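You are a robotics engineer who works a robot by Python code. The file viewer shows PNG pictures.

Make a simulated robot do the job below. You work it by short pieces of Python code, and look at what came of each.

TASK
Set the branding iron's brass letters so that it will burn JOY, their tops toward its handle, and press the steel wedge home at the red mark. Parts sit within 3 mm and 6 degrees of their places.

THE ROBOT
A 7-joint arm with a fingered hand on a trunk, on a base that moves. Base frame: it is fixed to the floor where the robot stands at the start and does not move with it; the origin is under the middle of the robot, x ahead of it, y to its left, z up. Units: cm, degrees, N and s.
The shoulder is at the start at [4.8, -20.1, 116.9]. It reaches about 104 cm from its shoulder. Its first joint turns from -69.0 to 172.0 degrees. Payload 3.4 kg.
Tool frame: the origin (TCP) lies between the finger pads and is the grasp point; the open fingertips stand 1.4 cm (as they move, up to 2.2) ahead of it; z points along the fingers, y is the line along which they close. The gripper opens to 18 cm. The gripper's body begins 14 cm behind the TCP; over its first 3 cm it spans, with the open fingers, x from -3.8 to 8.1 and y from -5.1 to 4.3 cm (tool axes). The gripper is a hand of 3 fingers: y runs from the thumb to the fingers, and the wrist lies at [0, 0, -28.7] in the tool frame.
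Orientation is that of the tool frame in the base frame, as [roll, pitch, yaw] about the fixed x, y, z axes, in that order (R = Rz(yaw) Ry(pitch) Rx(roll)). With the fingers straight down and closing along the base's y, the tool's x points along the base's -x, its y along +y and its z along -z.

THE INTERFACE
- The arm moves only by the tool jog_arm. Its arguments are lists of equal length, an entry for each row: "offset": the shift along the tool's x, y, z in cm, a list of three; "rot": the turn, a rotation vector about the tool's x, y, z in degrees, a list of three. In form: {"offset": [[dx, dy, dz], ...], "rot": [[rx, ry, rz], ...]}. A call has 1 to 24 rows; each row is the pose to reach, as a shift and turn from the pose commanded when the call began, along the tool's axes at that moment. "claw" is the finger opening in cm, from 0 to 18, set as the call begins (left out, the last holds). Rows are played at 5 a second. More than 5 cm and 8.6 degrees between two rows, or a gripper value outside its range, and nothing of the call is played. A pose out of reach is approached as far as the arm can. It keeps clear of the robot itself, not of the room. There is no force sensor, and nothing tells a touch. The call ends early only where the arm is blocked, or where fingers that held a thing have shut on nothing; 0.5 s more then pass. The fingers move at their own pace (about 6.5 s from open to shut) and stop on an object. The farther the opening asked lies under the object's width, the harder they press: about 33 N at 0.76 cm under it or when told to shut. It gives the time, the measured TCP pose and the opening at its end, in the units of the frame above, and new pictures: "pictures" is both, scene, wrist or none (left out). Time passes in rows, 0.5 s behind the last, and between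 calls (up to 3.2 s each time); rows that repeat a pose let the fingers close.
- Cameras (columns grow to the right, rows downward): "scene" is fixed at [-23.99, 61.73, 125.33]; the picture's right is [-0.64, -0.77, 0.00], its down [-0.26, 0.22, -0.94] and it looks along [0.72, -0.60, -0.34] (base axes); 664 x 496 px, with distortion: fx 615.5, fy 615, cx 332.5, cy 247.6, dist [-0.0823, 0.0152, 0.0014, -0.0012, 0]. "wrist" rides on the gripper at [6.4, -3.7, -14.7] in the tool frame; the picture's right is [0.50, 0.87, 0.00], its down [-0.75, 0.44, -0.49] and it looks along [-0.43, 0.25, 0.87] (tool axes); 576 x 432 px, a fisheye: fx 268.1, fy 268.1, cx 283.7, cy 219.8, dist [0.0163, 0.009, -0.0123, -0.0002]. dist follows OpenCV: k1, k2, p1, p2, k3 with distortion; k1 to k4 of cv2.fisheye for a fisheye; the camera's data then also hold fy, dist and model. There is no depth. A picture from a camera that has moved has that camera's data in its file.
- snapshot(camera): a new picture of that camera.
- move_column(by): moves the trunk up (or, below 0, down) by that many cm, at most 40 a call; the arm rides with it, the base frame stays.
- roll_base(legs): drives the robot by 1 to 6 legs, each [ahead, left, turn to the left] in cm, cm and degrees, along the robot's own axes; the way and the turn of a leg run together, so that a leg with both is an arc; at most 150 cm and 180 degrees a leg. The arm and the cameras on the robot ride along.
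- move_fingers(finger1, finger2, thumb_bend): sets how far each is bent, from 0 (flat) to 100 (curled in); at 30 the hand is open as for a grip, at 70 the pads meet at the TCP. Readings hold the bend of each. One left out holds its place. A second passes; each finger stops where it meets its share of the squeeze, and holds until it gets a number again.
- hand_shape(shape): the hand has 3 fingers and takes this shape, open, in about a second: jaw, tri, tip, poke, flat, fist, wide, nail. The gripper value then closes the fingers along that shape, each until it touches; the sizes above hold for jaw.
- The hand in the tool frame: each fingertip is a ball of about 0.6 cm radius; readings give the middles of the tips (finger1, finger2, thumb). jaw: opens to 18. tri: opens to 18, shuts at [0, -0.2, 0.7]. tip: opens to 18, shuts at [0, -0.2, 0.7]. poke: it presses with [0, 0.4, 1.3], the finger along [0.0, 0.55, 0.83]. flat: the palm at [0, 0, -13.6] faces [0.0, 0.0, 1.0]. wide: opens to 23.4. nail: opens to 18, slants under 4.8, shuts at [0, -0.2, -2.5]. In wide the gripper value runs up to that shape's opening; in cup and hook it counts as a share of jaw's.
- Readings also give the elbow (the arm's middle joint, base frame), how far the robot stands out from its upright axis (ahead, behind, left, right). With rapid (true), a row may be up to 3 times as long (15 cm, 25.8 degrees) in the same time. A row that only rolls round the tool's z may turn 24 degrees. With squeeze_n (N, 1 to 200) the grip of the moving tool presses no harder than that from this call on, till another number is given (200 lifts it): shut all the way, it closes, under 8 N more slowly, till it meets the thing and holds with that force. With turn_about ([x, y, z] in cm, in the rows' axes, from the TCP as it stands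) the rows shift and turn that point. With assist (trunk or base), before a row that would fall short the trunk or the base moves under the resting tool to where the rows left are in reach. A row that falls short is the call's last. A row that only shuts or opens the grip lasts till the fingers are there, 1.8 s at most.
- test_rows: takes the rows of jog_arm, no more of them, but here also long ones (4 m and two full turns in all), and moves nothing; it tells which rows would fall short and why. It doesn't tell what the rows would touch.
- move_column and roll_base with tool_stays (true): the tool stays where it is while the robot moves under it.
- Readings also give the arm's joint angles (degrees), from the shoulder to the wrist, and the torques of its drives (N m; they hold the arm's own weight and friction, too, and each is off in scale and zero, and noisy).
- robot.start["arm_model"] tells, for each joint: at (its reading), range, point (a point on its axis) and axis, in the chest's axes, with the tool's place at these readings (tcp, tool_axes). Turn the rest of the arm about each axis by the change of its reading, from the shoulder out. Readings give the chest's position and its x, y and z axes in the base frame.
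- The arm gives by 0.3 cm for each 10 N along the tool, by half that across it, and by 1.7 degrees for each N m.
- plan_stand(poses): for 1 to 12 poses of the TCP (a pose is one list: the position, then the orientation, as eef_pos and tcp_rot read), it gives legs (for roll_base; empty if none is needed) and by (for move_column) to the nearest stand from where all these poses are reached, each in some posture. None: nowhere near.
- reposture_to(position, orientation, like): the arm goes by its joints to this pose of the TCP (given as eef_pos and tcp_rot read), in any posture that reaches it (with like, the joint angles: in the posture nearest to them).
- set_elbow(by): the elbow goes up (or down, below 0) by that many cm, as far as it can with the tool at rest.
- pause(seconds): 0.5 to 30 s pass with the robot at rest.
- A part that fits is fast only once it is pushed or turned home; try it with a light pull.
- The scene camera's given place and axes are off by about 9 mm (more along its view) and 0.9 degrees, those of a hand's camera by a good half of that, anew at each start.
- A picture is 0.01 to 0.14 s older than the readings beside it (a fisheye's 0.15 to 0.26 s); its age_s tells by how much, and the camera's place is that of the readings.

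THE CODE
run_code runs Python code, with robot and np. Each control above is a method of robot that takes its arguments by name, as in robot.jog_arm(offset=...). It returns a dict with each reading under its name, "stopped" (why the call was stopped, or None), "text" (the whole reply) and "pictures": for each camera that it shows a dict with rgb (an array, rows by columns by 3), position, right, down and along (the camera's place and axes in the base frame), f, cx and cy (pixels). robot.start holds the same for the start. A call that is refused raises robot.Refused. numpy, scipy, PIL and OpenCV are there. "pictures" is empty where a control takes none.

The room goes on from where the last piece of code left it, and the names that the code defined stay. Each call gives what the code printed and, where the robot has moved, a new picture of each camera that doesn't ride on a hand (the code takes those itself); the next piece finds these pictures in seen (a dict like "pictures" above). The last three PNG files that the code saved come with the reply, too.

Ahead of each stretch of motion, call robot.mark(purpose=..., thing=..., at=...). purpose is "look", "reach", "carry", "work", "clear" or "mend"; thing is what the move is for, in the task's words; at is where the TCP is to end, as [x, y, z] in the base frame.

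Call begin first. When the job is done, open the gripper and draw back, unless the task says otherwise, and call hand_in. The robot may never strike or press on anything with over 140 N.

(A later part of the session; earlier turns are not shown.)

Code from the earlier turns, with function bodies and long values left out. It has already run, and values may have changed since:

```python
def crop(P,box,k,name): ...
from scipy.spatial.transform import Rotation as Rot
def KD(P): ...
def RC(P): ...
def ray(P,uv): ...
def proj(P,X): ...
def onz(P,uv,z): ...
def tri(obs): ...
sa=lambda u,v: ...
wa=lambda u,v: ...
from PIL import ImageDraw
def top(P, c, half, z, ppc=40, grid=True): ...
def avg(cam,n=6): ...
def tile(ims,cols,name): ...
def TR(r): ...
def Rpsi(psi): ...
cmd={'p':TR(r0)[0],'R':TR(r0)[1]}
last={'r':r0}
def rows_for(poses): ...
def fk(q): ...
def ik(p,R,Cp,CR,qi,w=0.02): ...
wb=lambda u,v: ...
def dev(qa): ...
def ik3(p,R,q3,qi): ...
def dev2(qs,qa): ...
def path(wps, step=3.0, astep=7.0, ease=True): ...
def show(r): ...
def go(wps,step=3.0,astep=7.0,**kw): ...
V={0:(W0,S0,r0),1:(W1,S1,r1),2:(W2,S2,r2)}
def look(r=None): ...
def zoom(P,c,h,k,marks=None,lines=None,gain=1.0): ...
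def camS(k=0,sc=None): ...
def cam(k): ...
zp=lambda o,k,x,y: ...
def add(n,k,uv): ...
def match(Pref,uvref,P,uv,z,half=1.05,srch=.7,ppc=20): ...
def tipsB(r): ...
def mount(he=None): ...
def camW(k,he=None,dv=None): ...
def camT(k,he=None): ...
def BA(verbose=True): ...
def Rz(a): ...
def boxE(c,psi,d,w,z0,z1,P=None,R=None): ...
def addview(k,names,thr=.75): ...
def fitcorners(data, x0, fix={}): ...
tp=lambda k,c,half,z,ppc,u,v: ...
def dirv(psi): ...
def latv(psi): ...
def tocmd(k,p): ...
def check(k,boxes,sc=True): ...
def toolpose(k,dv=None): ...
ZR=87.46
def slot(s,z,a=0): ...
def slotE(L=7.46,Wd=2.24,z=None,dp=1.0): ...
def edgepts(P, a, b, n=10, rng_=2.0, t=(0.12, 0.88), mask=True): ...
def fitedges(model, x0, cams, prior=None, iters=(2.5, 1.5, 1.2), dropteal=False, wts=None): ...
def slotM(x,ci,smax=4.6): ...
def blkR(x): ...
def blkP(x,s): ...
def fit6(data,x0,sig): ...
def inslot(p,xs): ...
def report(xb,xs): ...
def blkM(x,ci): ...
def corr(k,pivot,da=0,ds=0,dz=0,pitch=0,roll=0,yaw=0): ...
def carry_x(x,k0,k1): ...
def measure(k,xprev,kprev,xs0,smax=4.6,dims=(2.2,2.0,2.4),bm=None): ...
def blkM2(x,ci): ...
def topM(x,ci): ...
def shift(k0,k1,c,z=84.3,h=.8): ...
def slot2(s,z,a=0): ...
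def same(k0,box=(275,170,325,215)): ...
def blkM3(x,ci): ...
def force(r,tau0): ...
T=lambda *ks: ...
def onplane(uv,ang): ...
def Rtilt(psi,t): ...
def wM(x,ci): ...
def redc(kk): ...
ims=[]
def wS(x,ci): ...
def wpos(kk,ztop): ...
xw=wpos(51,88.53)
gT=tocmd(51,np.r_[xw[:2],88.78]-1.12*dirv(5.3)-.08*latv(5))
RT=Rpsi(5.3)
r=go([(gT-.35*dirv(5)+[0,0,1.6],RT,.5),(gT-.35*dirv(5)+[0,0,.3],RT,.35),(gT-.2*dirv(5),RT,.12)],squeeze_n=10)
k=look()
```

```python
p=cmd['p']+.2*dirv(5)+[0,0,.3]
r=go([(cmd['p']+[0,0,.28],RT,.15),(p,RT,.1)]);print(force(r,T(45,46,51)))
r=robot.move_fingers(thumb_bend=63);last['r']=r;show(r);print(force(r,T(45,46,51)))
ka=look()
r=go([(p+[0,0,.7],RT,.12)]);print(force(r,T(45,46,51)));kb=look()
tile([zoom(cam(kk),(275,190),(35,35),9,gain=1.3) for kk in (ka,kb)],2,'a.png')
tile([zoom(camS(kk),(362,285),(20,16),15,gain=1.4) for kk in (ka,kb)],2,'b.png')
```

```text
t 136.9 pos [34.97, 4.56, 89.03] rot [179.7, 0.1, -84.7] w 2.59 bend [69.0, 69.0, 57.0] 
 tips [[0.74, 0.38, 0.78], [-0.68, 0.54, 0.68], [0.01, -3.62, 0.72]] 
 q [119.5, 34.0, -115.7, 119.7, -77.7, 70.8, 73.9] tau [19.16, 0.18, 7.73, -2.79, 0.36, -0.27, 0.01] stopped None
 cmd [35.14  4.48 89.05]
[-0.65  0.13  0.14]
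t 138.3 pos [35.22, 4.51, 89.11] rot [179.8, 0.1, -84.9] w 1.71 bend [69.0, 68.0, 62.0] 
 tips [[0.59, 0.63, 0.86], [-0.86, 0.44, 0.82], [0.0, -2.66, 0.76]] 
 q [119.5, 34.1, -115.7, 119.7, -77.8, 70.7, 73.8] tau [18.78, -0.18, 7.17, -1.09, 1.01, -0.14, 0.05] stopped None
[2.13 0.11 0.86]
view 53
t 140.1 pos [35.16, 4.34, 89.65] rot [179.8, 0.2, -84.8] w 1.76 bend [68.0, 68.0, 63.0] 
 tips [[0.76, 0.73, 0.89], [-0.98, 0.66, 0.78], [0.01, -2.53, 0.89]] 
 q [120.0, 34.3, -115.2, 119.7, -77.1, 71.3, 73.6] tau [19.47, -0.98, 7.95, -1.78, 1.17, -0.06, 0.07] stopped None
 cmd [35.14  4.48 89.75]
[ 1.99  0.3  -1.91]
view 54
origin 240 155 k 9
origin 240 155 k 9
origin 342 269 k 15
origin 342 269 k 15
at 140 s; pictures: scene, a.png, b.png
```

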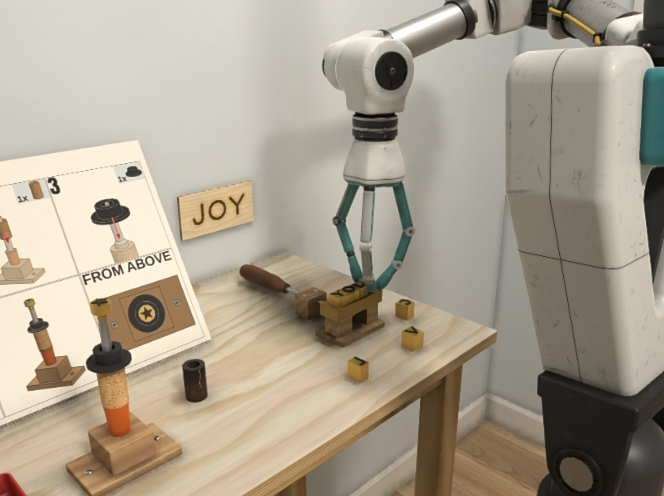

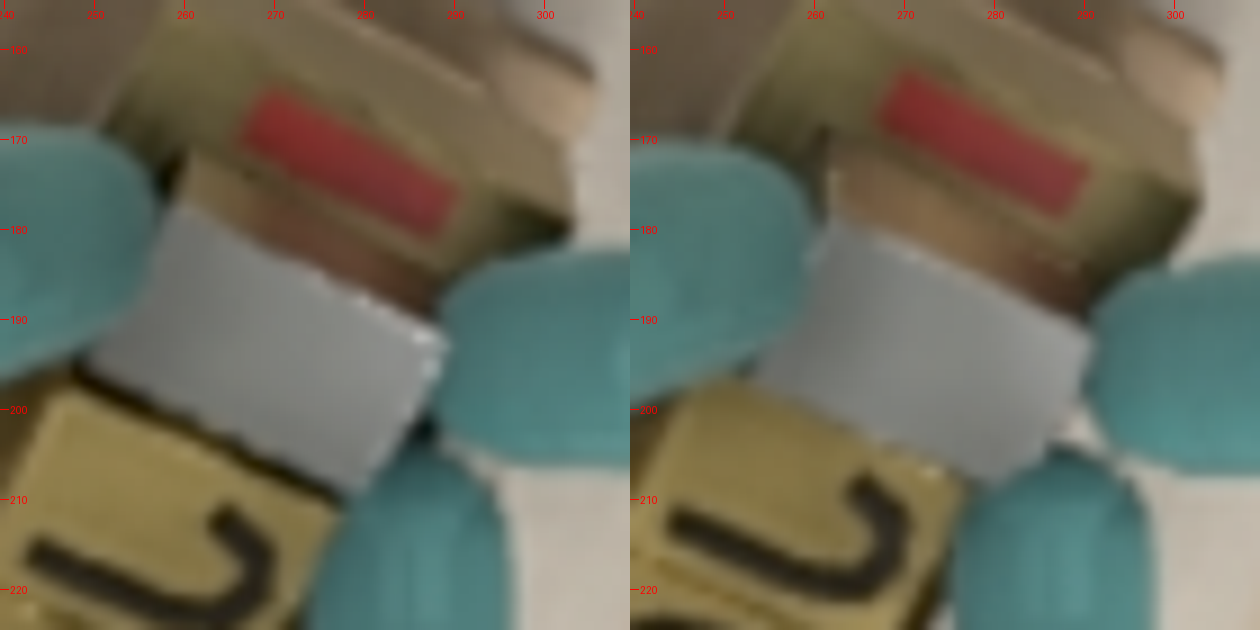

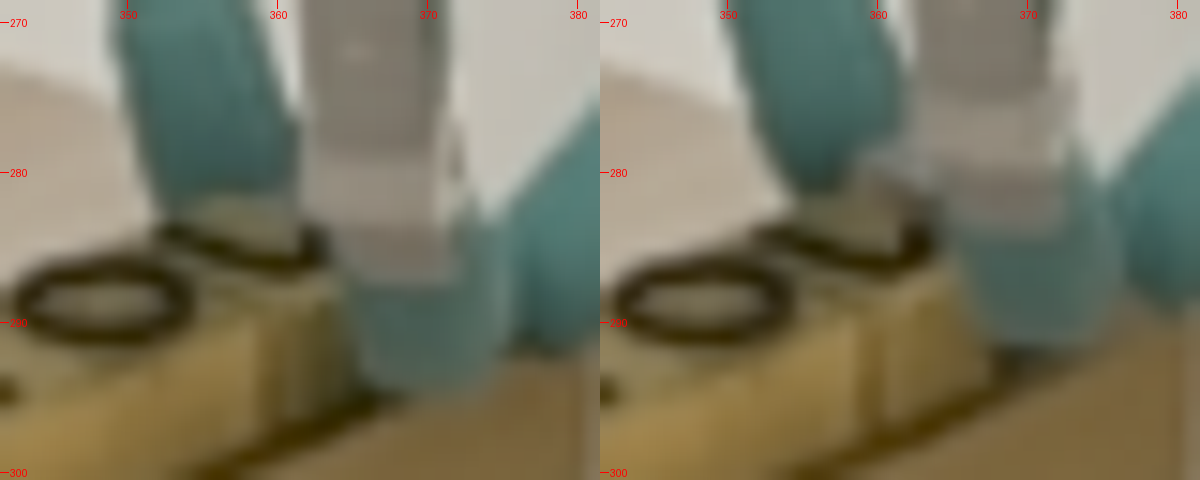

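```python
p=cmd['p']+.13*dirv(5)+.03*latv(5)
r=go([(p+[0,0,.1],RT,.1),(p+[0,0,.45],RT,.12)]);print(force(r,T(45,46,51)));kc=look()
tile([zoom(cam(kk),(275,190),(35,35),9,gain=1.3) for kk in (kb,kc)],2,'a.png')
tile([zoom(camS(kk),(362,282),(20,18),15,gain=1.4) for kk in (kb,kc)],2,'b.png')
```

```text
t 141.7 pos [35.19, 4.61, 90.19] rot [179.7, 0.2, -84.8] w 1.67 bend [68.0, 69.0, 62.0] 
 tips [[0.75, 0.56, 0.85], [-0.49, 0.55, 0.74], [0.08, -2.47, 0.71]] 
 q [120.3, 34.2, -114.8, 119.5, -76.5, 71.7, 73.3] tau [19.67, 0.04, 7.91, -2.66, 0.66, -0.14, 0.0] stopped None
 cmd [35.27  4.52 90.2 ]
[ 0.13  0.44 -1.46]
view 55
origin 240 155 k 9
origin 240 155 k 9
origin 342 264 k 15
origin 342 264 k 15
at 142 s; pictures: scene, a.png, b.png
```

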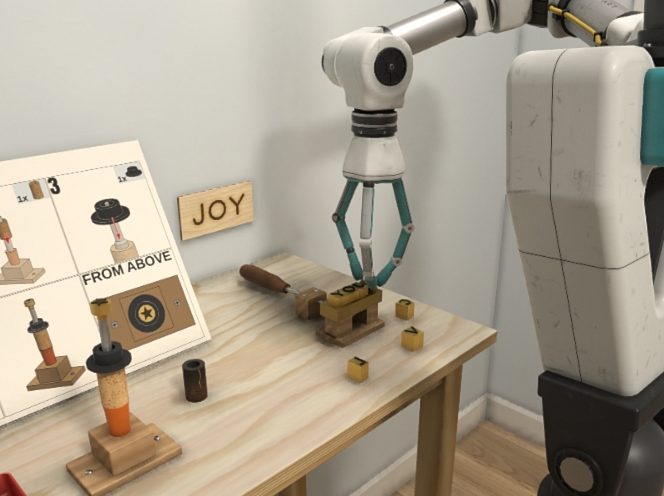

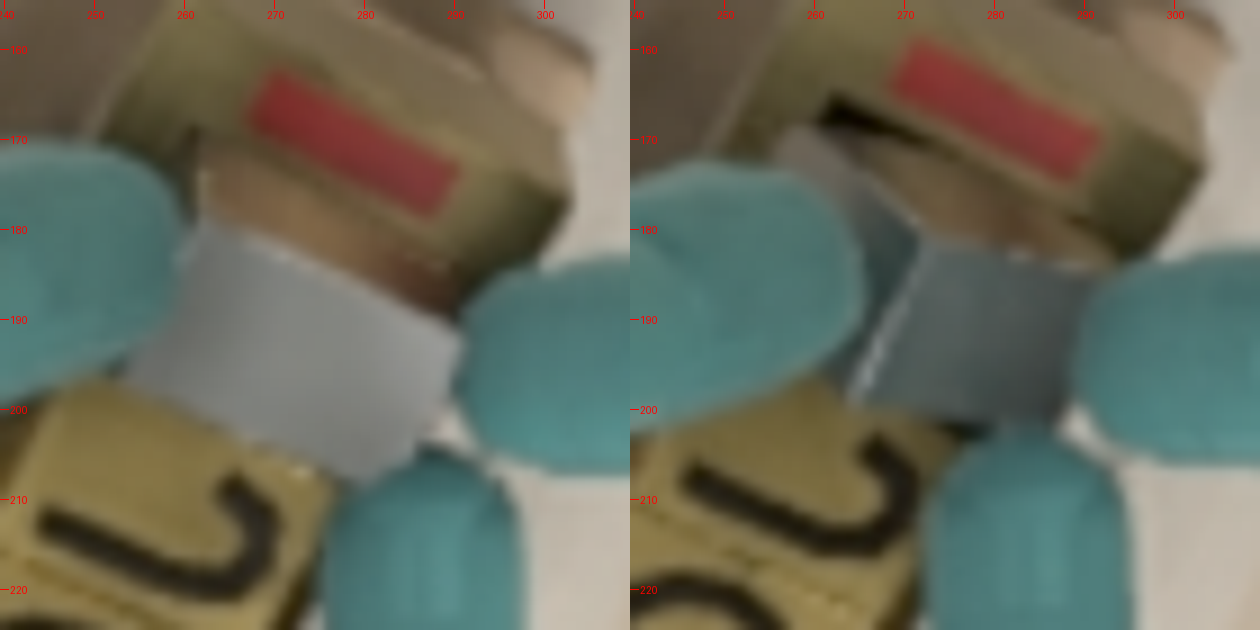

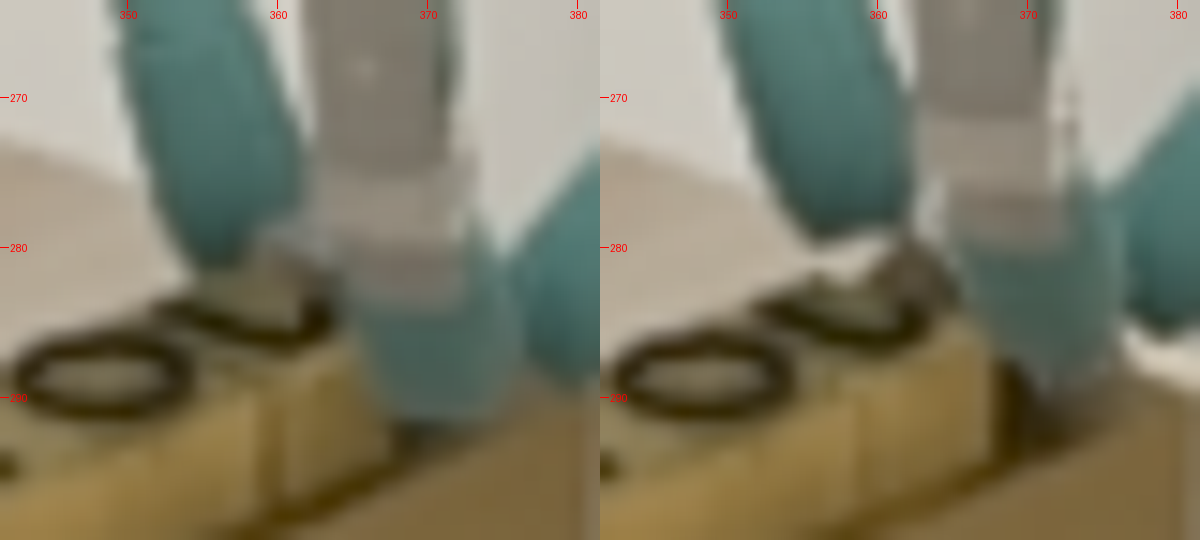

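```python
r=robot.pause(seconds=.5);last['r']=r;show(r);k=look()
zoom(cam(k),(277,185),(32,32),16,gain=1.6).save('a.png');zoom(camS(k),(366,285),(20,18),24,gain=1.6).save('b.png')
print(toolpose(k)[0],redc(k),tipsB(r))
```

```text
t 142.2 pos [35.22, 4.59, 90.21] rot [179.7, 0.2, -84.8] w 1.5 bend [68.0, 69.0, 62.0] 
 tips [[0.75, 0.56, 0.85], [-0.67, 0.39, 0.69], [-0.04, -2.28, 0.7]] 
 q [120.3, 34.3, -114.8, 119.5, -76.5, 71.7, 73.3] tau [19.56, 0.01, 7.86, -2.42, 0.55, -0.26, 0.06] stopped None
view 56
origin 245 153 k 16
origin 346 267 k 24
[35.24  4.57 90.22] [36.38  3.56] [[34.73  3.79 89.36]
 [34.77  5.22 89.52]
 [37.48  4.84 89.5 ]]
at 142 s; pictures: scene, a.png, b.png
```

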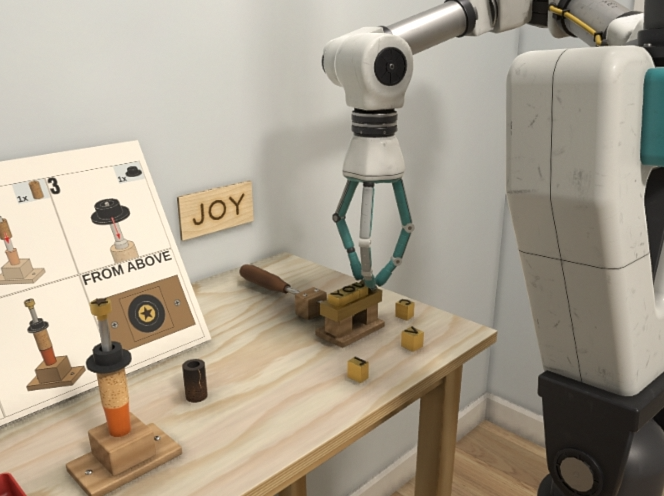

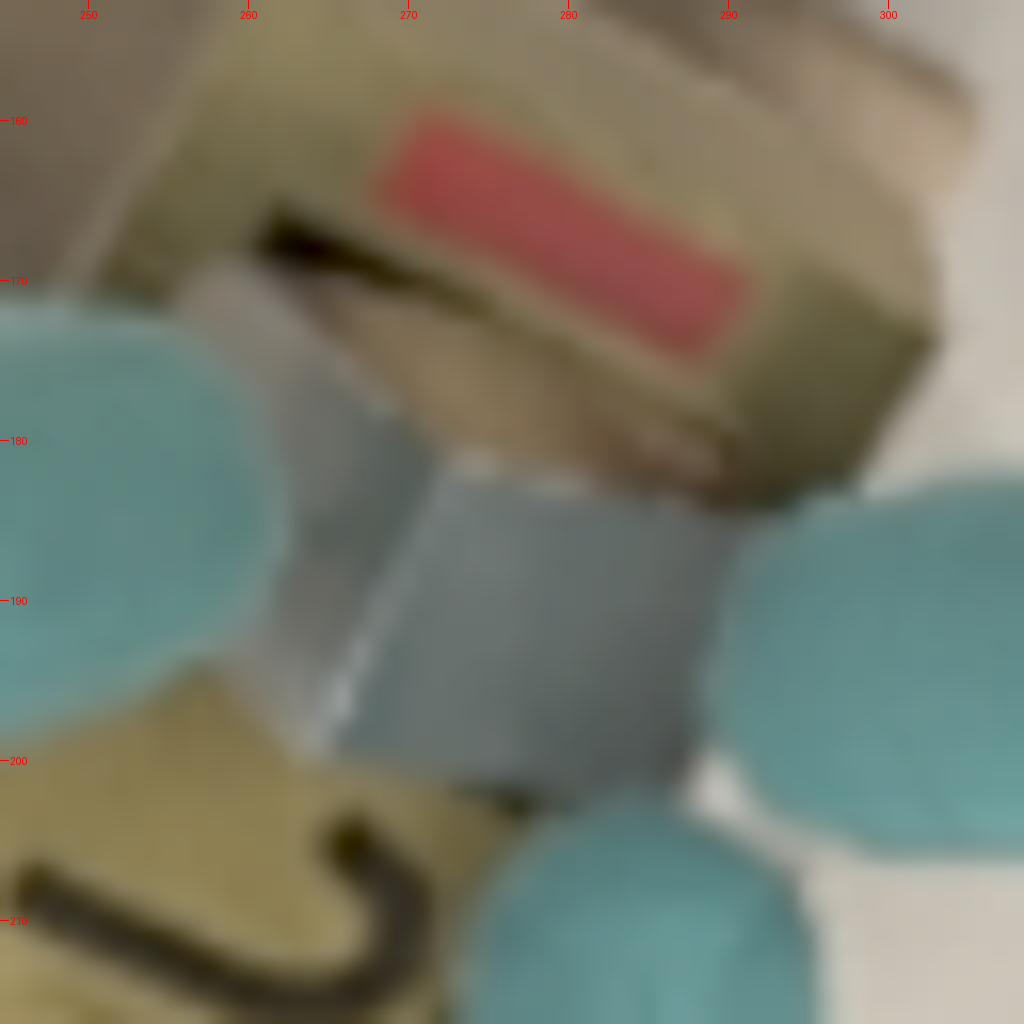

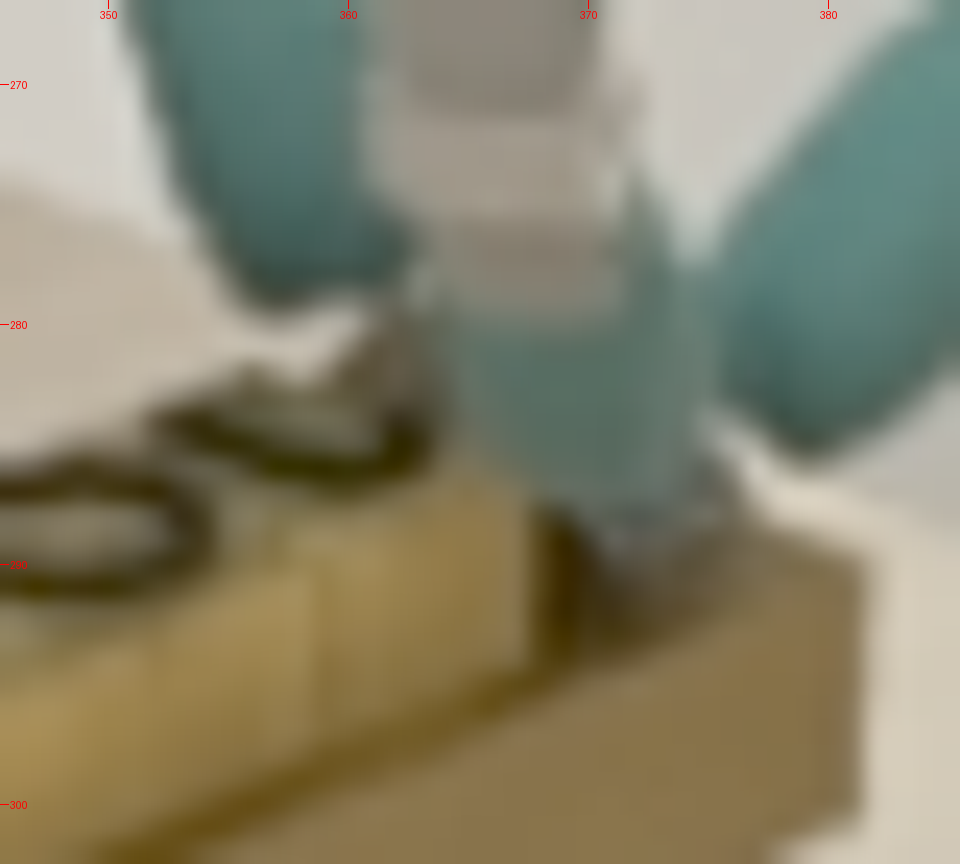

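```python
P=cam(56);Sx=camS(56)
dd=[(P,s,zp((245,153),16,*xy)) for s,xy in [((1,1,1),(308,760)),((1,-1,1),(448,460))]]+[(P,(1,-1,0),zp((245,153),16,215,250),.8)]
dd+=[(Sx,s,zp((346,267),24,*xy),.6) for s,xy in [((1,1,1),(395,298)),((-1,-1,1),(752,512)),((-1,1,1),(635,580))]]
x0=[36.8,4.7,87.2,5,-45,0,2.2,1.45,1.75]
xb,sd,e=fit6(dd,x0,[1,1,1,2,30,2,.02,.02,.04]);print(xb,sd,e)
def wM3(x,ci):
    p=lambda *s:blkP(x,s)
    if ci==1: return [(p(1,1,1),p(1,1,0),(.12,.4)),(p(-1,-1,1),p(1,-1,1),(.08,.25))]
    return [(p(1,1,1),p(1,-1,1)),(p(1,-1,1),p(-1,-1,1),(.1,.8)),(p(1,1,1),p(-1,1,1),(.1,.6)),(p(1,-1,1),p(1,-1,0),(.1,.8)),(p(1,1,1),p(1,1,0),(.1,.4))]
xt,sd,D=fitedges(wM3,xb,[P,Sx],prior=lambda x:(x-xb)/[.1,.1,.07,2,10,2,.02,.02,.04],iters=(1.5,1.2));print(xt,sd)
xs56=np.array([-.14,-.06,5,ZR,2.28,3.35,.88])
for s in [(1,0,1),(-1,0,1),(1,0,0),(-1,0,0)]: print(s,inslot(blkP(xt,s),xs56))
print([inslot(t,xs56) for t in tipsB(r)],inslot(np.r_[redc(56),ZR],xs56))
def allE(x):
    C=[(1,1),(1,-1),(-1,-1),(-1,1)];return [(blkP(x,C[i]+(z,)),blkP(x,C[i-1]+(z,))) for i in range(4) for z in (0,1)]+[(blkP(x,c+(0,)),blkP(x,c+(1,))) for c in C]
zoom(P,(277,185),(32,32),16,gain=1.6,lines=allE(xt)).save('a.png');zoom(Sx,(366,285),(20,18),24,gain=1.6,lines=allE(xt)).save('b.png')
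zoom(camS(4),(216,309),(12,12),36,gain=1.2,lines=boxE((53.59,19.79),7,2.2,1.42,81.8,83.96)).save('c.png')
```

```text
[ 36.64   4.75  87.33   9.48 -38.72   0.65   2.2    1.44   1.74] [0.07 0.05 0.07 0.93 2.05 1.45 0.02 0.02 0.04] 2.2420621201404547
[ 36.55   4.8   87.32   8.21 -35.25   2.54   2.2    1.44   1.75] [0.04 0.02 0.04 0.53 0.86 0.94 0.02 0.01 0.04]
(1, 0, 1) [0.22 6.72 1.92]
(-1, 0, 1) [-1.58  6.76  0.65]
(1, 0, 0) [1.22 6.6  0.49]
(-1, 0, 0) [-0.58  6.64 -0.78]
[array([-1.58,  7.46,  1.9 ]), array([-1.41,  6.04,  2.06]), array([1.26, 6.66, 2.04])] [0.05 7.84 0.  ]
origin 245 153 k 16
origin 346 267 k 24
origin 204 297 k 36
at 142 s; pictures: a.png, b.png, c.png
```

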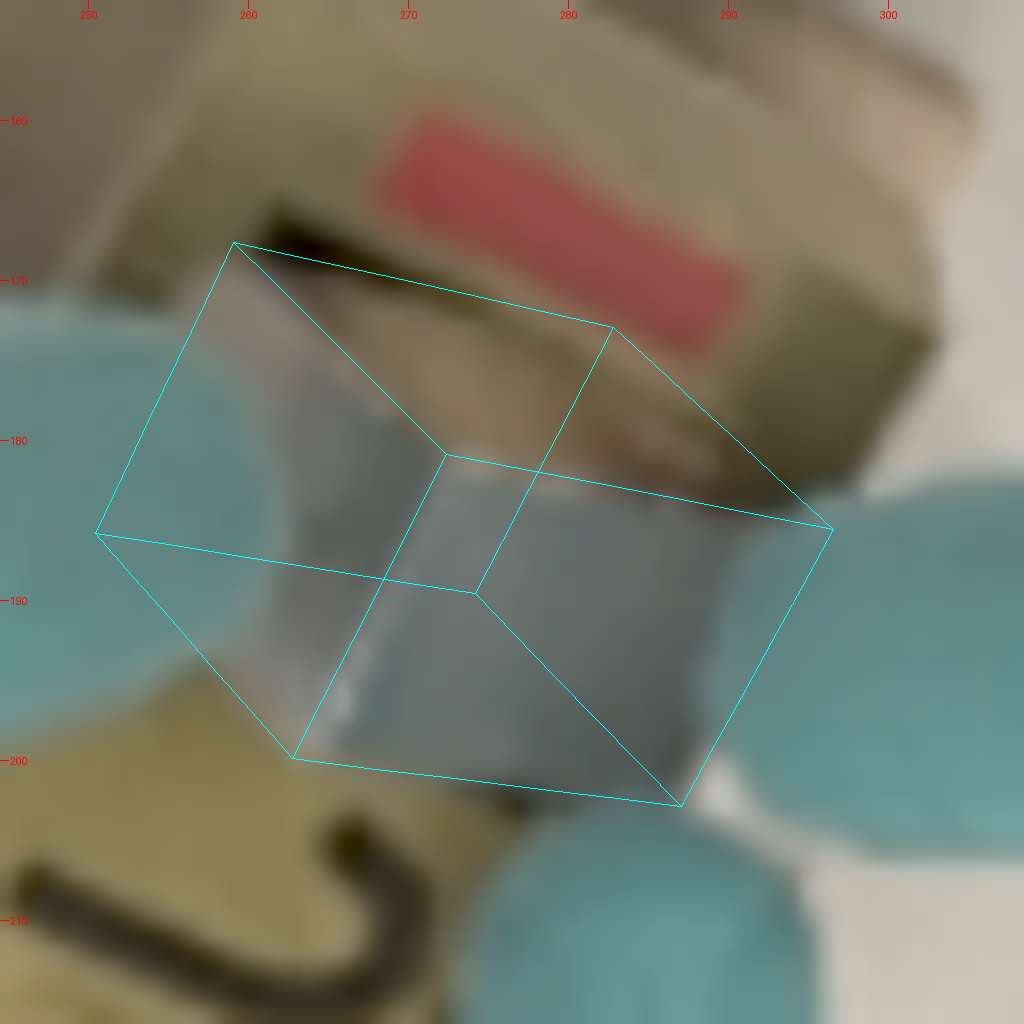

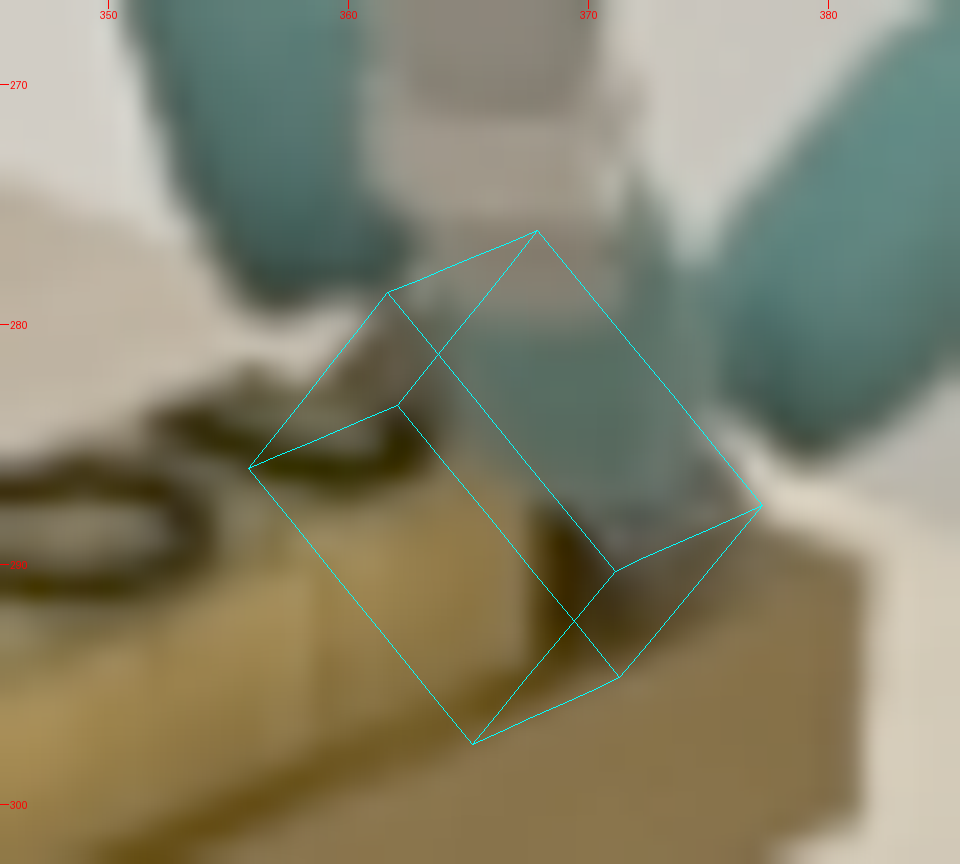

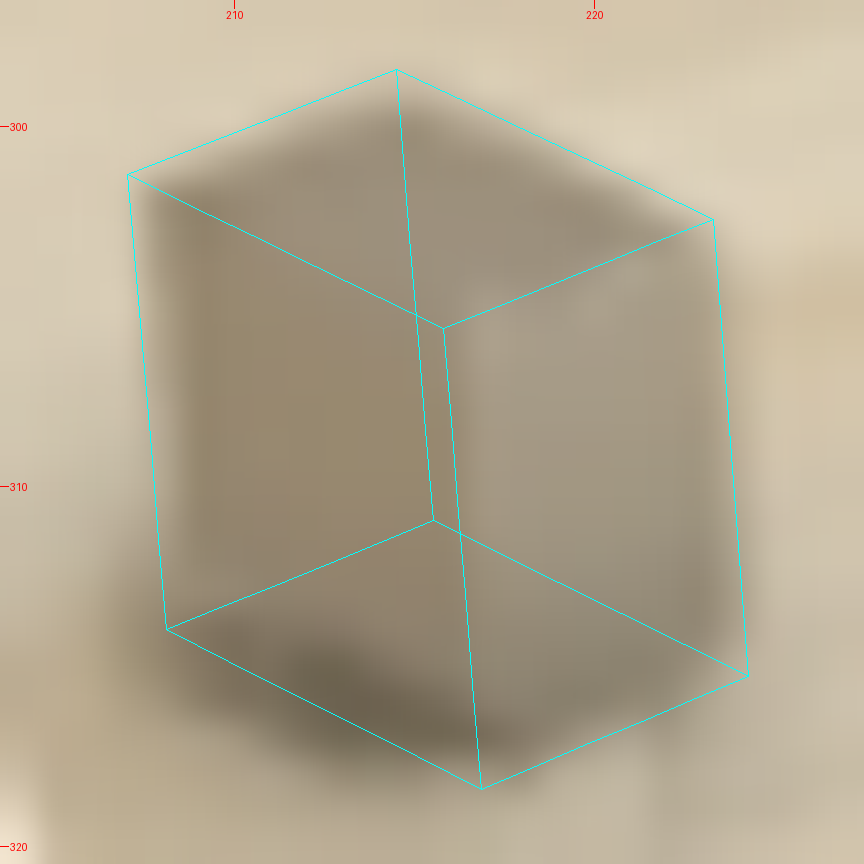

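```python
dcmd=cmd['p']-toolpose(56)[0]
def W3(a,s,z): return slot(7.44+xs56[1],ZR,xs56[0])+a*dirv(5)+(7.44-s)*latv(5)+[0,0,z]
fm=np.array([0,.33,.75])
def HP(a,s,z,pitch):
    R=Rot.from_rotvec(pitch*latv(5),degrees=True).as_matrix()@Rpsi(5.3);return W3(a,s,z)+dcmd-R@fm,R
def status(k,x=None):
    r=V[k][2];print('tips in slot',[inslot(t,xs56).round(2).tolist() for t in tipsB(r)],'red',inslot(np.r_[redc(k),ZR],xs56))
    zoom(cam(k),(275,190),(36,36),14,gain=1.6,lines=None if x is None else allE(x),marks=proj(camT(k),r['fingertips'])).save('a.png');zoom(camS(k),(366,283),(24,20),20,gain=1.6,lines=None if x is None else allE(x)).save('b.png')
robot.mark(purpose='mend',thing='steel wedge',at=HP(-2.1,6.7,.72,-13)[0].tolist())
r=robot.move_fingers(finger1=70.3,finger2=70.3,thumb_bend=56.5);show(r)
r=go([HP(-2.4,6.7,1.6,-8)+(.3,),HP(-2.5,6.7,.9,-13)+(.2,),HP(-2.4,6.7,.7,-13)+(.1,)],astep=2,squeeze_n=6)
k=look();status(k,xt);k57=k
```

```text
t 143.0 pos [35.22, 4.59, 90.21] rot [179.7, 0.2, -84.8] w 2.62 bend [70.0, 70.0, 56.0] 
 tips [[0.59, 0.36, 0.73], [-0.64, 0.35, 0.81], [-0.02, -3.7, 0.77]] 
 q [120.3, 34.3, -114.8, 119.5, -76.5, 71.7, 73.2] tau [19.46, -0.21, 7.81, -2.46, 0.55, -0.24, 0.04] stopped None
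t 145.7 pos [34.03, 4.52, 89.02] rot [-167.0, 0.0, -84.7] w 2.63 bend [70.0, 70.0, 56.0] 
 tips [[0.59, 0.36, 0.73], [-0.6, 0.34, 0.82], [-0.02, -3.7, 0.77]] 
 q [123.0, 32.9, -115.4, 131.9, -92.5, 67.9, 91.5] tau [17.38, -0.65, 6.69, -2.48, 0.3, -0.27, 0.05] stopped None
 cmd [34.02  4.45 88.94]
view 57
tips in slot [[-2.39, 7.27, 0.77], [-2.36, 6.08, 0.68], [1.57, 6.64, 1.64]] red [0.08 7.84 0.  ]
origin 239 154 k 14
origin 342 263 k 20
at 146 s; pictures: scene, a.png, b.png
```

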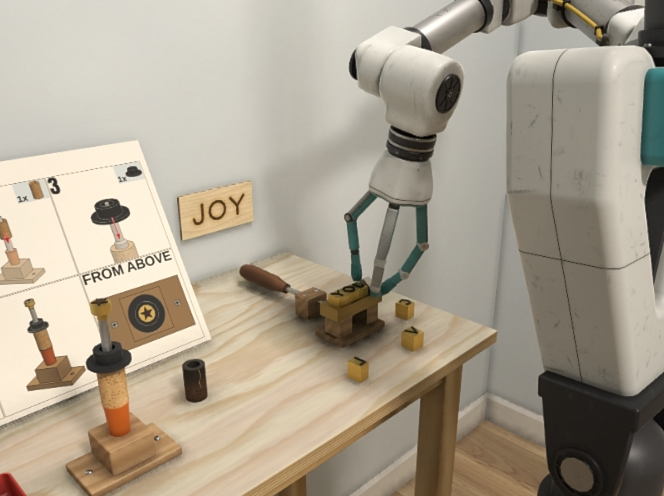

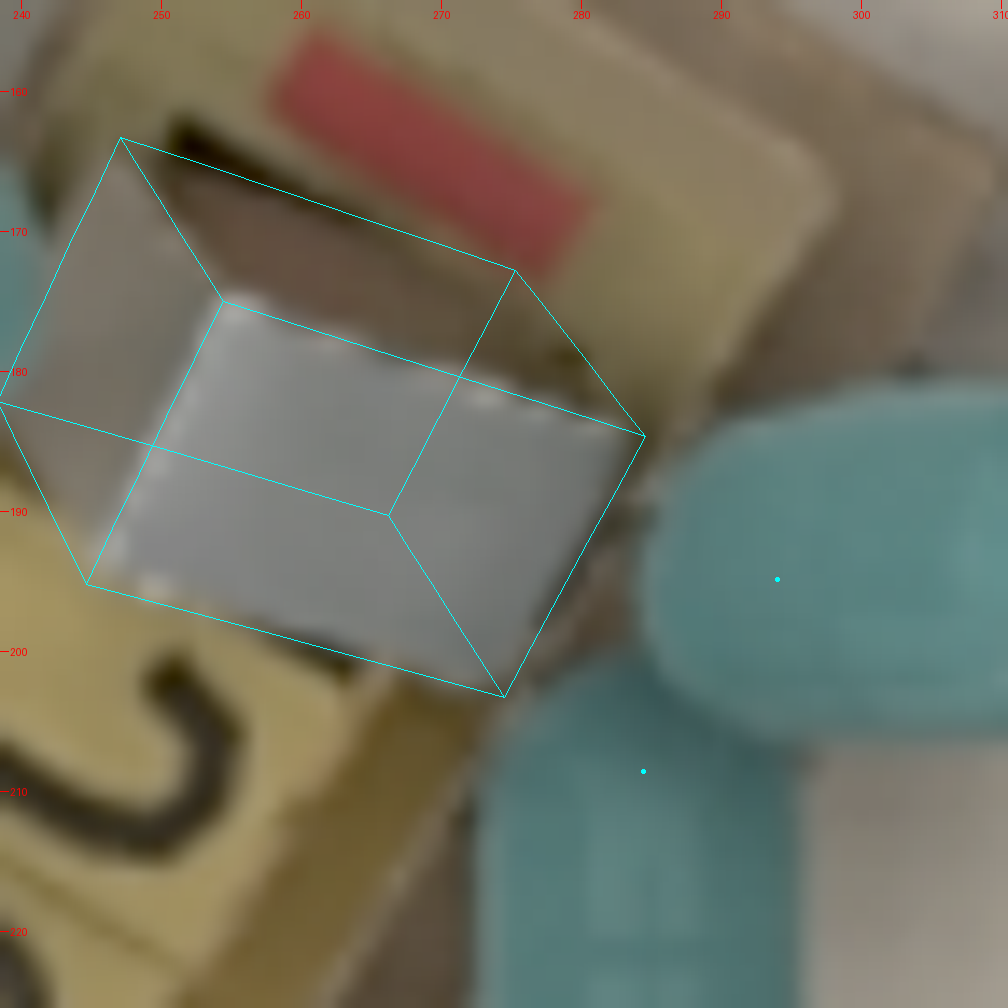

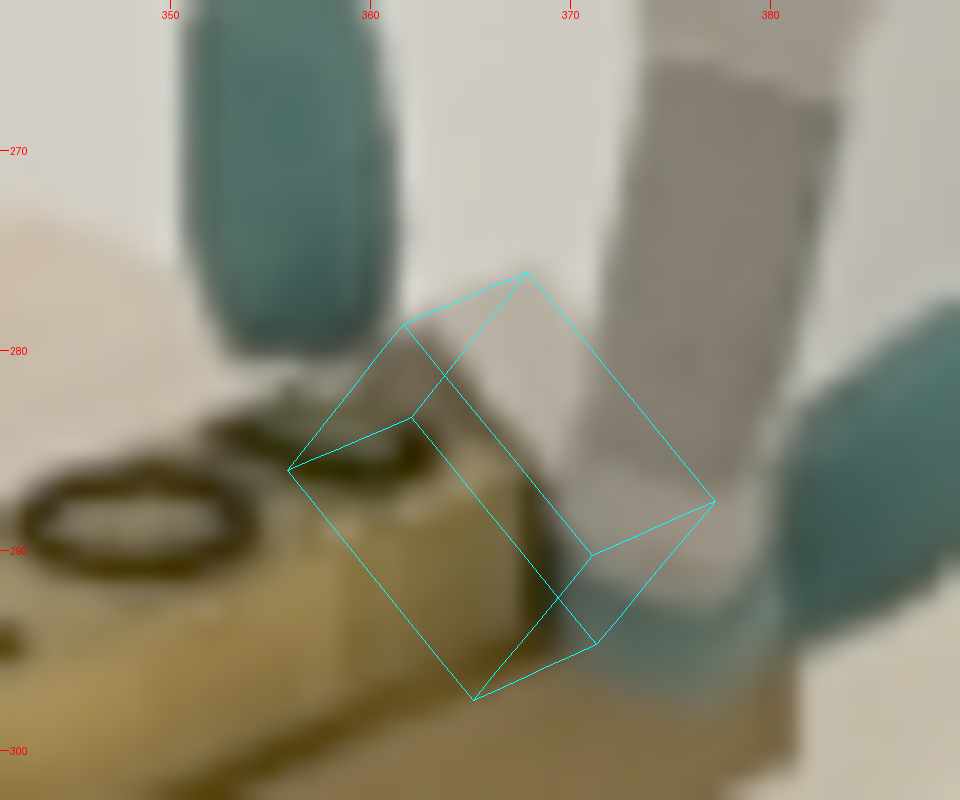

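```python
r=go([HP(-2.08,6.72,.67,-13)+(.1,)]);print(force(r,T(k57)))
r=robot.move_fingers(thumb_bend=61);last['r']=r;show(r)
r=robot.pause(seconds=.5);last['r']=r;show(r);print(force(r,T(k57)))
k=look();status(k,xt)
```

```text
t 147.0 pos [34.17, 4.41, 88.94] rot [-167.1, 0.0, -84.7] w 2.69 bend [70.0, 70.0, 56.0] 
 tips [[0.56, 0.43, 0.75], [-0.63, 0.5, 0.72], [-0.02, -3.7, 0.77]] 
 q [123.0, 33.1, -115.4, 131.5, -92.4, 67.9, 91.0] tau [18.21, 0.42, 6.99, -2.91, -0.09, -0.15, 0.05] stopped None
 cmd [34.34  4.46 88.91]
[-1.34  0.33 -1.07]
t 147.9 pos [34.17, 4.43, 88.96] rot [-167.0, 0.1, -84.7] w 2.11 bend [69.0, 70.0, 59.0] 
 tips [[0.81, 0.42, 0.64], [-0.41, 0.35, 0.76], [-0.01, -3.01, 0.82]] 
 q [123.0, 33.1, -115.4, 131.5, -92.4, 67.9, 91.0] tau [18.74, 0.43, 6.81, -3.04, -0.21, 0.0, 0.03] stopped None
t 148.4 pos [34.17, 4.41, 88.99] rot [-167.0, 0.0, -84.7] w 2.05 bend [69.0, 70.0, 60.0] 
 tips [[0.74, 0.38, 0.77], [-0.43, 0.33, 0.79], [-0.01, -3.01, 0.82]] 
 q [123.0, 33.1, -115.4, 131.5, -92.4, 67.9, 91.0] tau [18.21, -0.49, 6.63, -3.15, -0.26, -0.13, 0.06] stopped None
[-1.98  0.3   0.26]
view 58
tips in slot [[-2.27, 7.54, 0.69], [-2.23, 6.37, 0.69], [1.04, 6.78, 1.41]] red [-0.03  7.91  0.  ]
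origin 239 154 k 14
origin 342 263 k 20
at 148 s; pictures: scene, a.png, b.png
```

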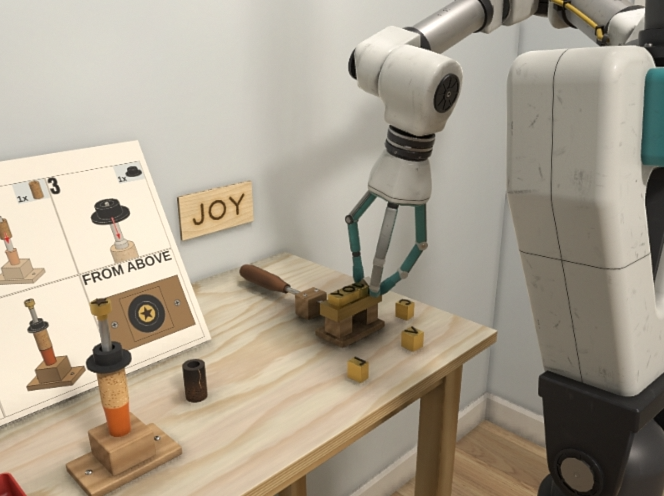

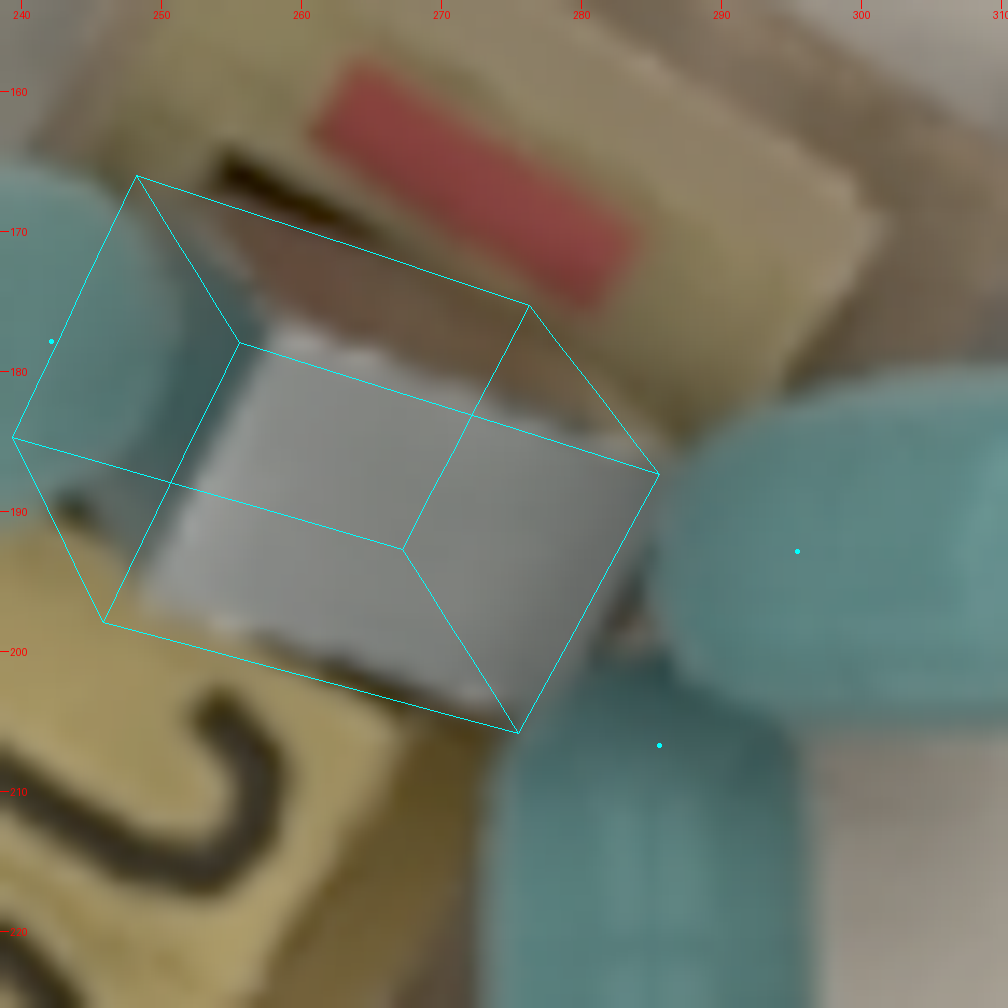

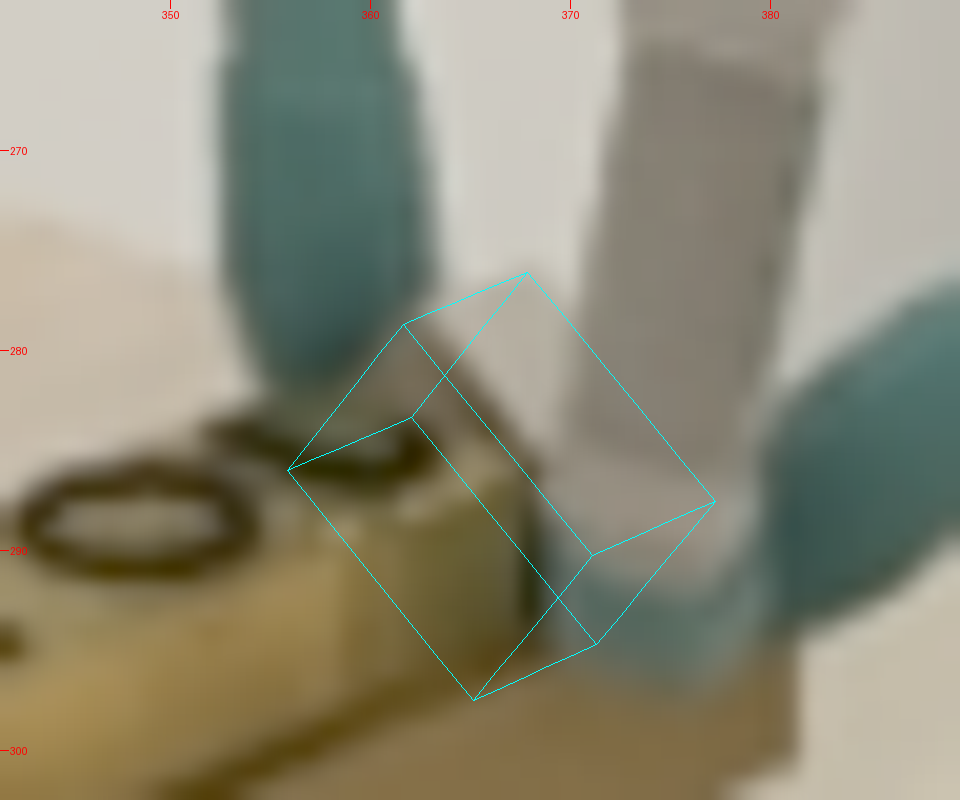

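```python
def wM4(x,ci):
    p=lambda *s:blkP(x,s)
    return [(p(1,1,1),p(1,-1,1)),(p(1,-1,1),p(-1,-1,1),(.1,.85)),(p(1,1,1),p(-1,1,1),(.1,.85))]
r=go([HP(-2.14,6.7,1.25,-3)+(.12,)],astep=1.7)
k=look();x59=carry_x(xt,58,k);status(k,x59)
tile([zoom(cam(kk),(268,188),(32,32),9,gain=1.4) for kk in (58,k)],2,'c.png')
```

```text
t 150.2 pos [34.54, 4.5, 89.46] rot [-176.7, 0.2, -84.8] w 1.81 bend [70.0, 69.0, 61.0] 
 tips [[0.42, 0.44, 0.73], [-0.71, 0.44, 0.67], [0.02, -2.93, 0.8]] 
 q [121.3, 34.2, -115.6, 123.5, -80.9, 69.5, 78.3] tau [17.43, -0.55, 6.72, -1.22, 1.08, -0.09, 0.05] stopped None
 cmd [34.42  4.48 89.45]
view 59
tips in slot [[-2.1, 7.16, 1.24], [-2.11, 6.03, 1.31], [1.27, 6.75, 1.37]] red [-0.04  7.79  0.  ]
origin 239 154 k 14
origin 342 263 k 20
origin 236 156 k 9
origin 236 156 k 9
at 150 s; pictures: scene, a.png, b.png, c.png
```

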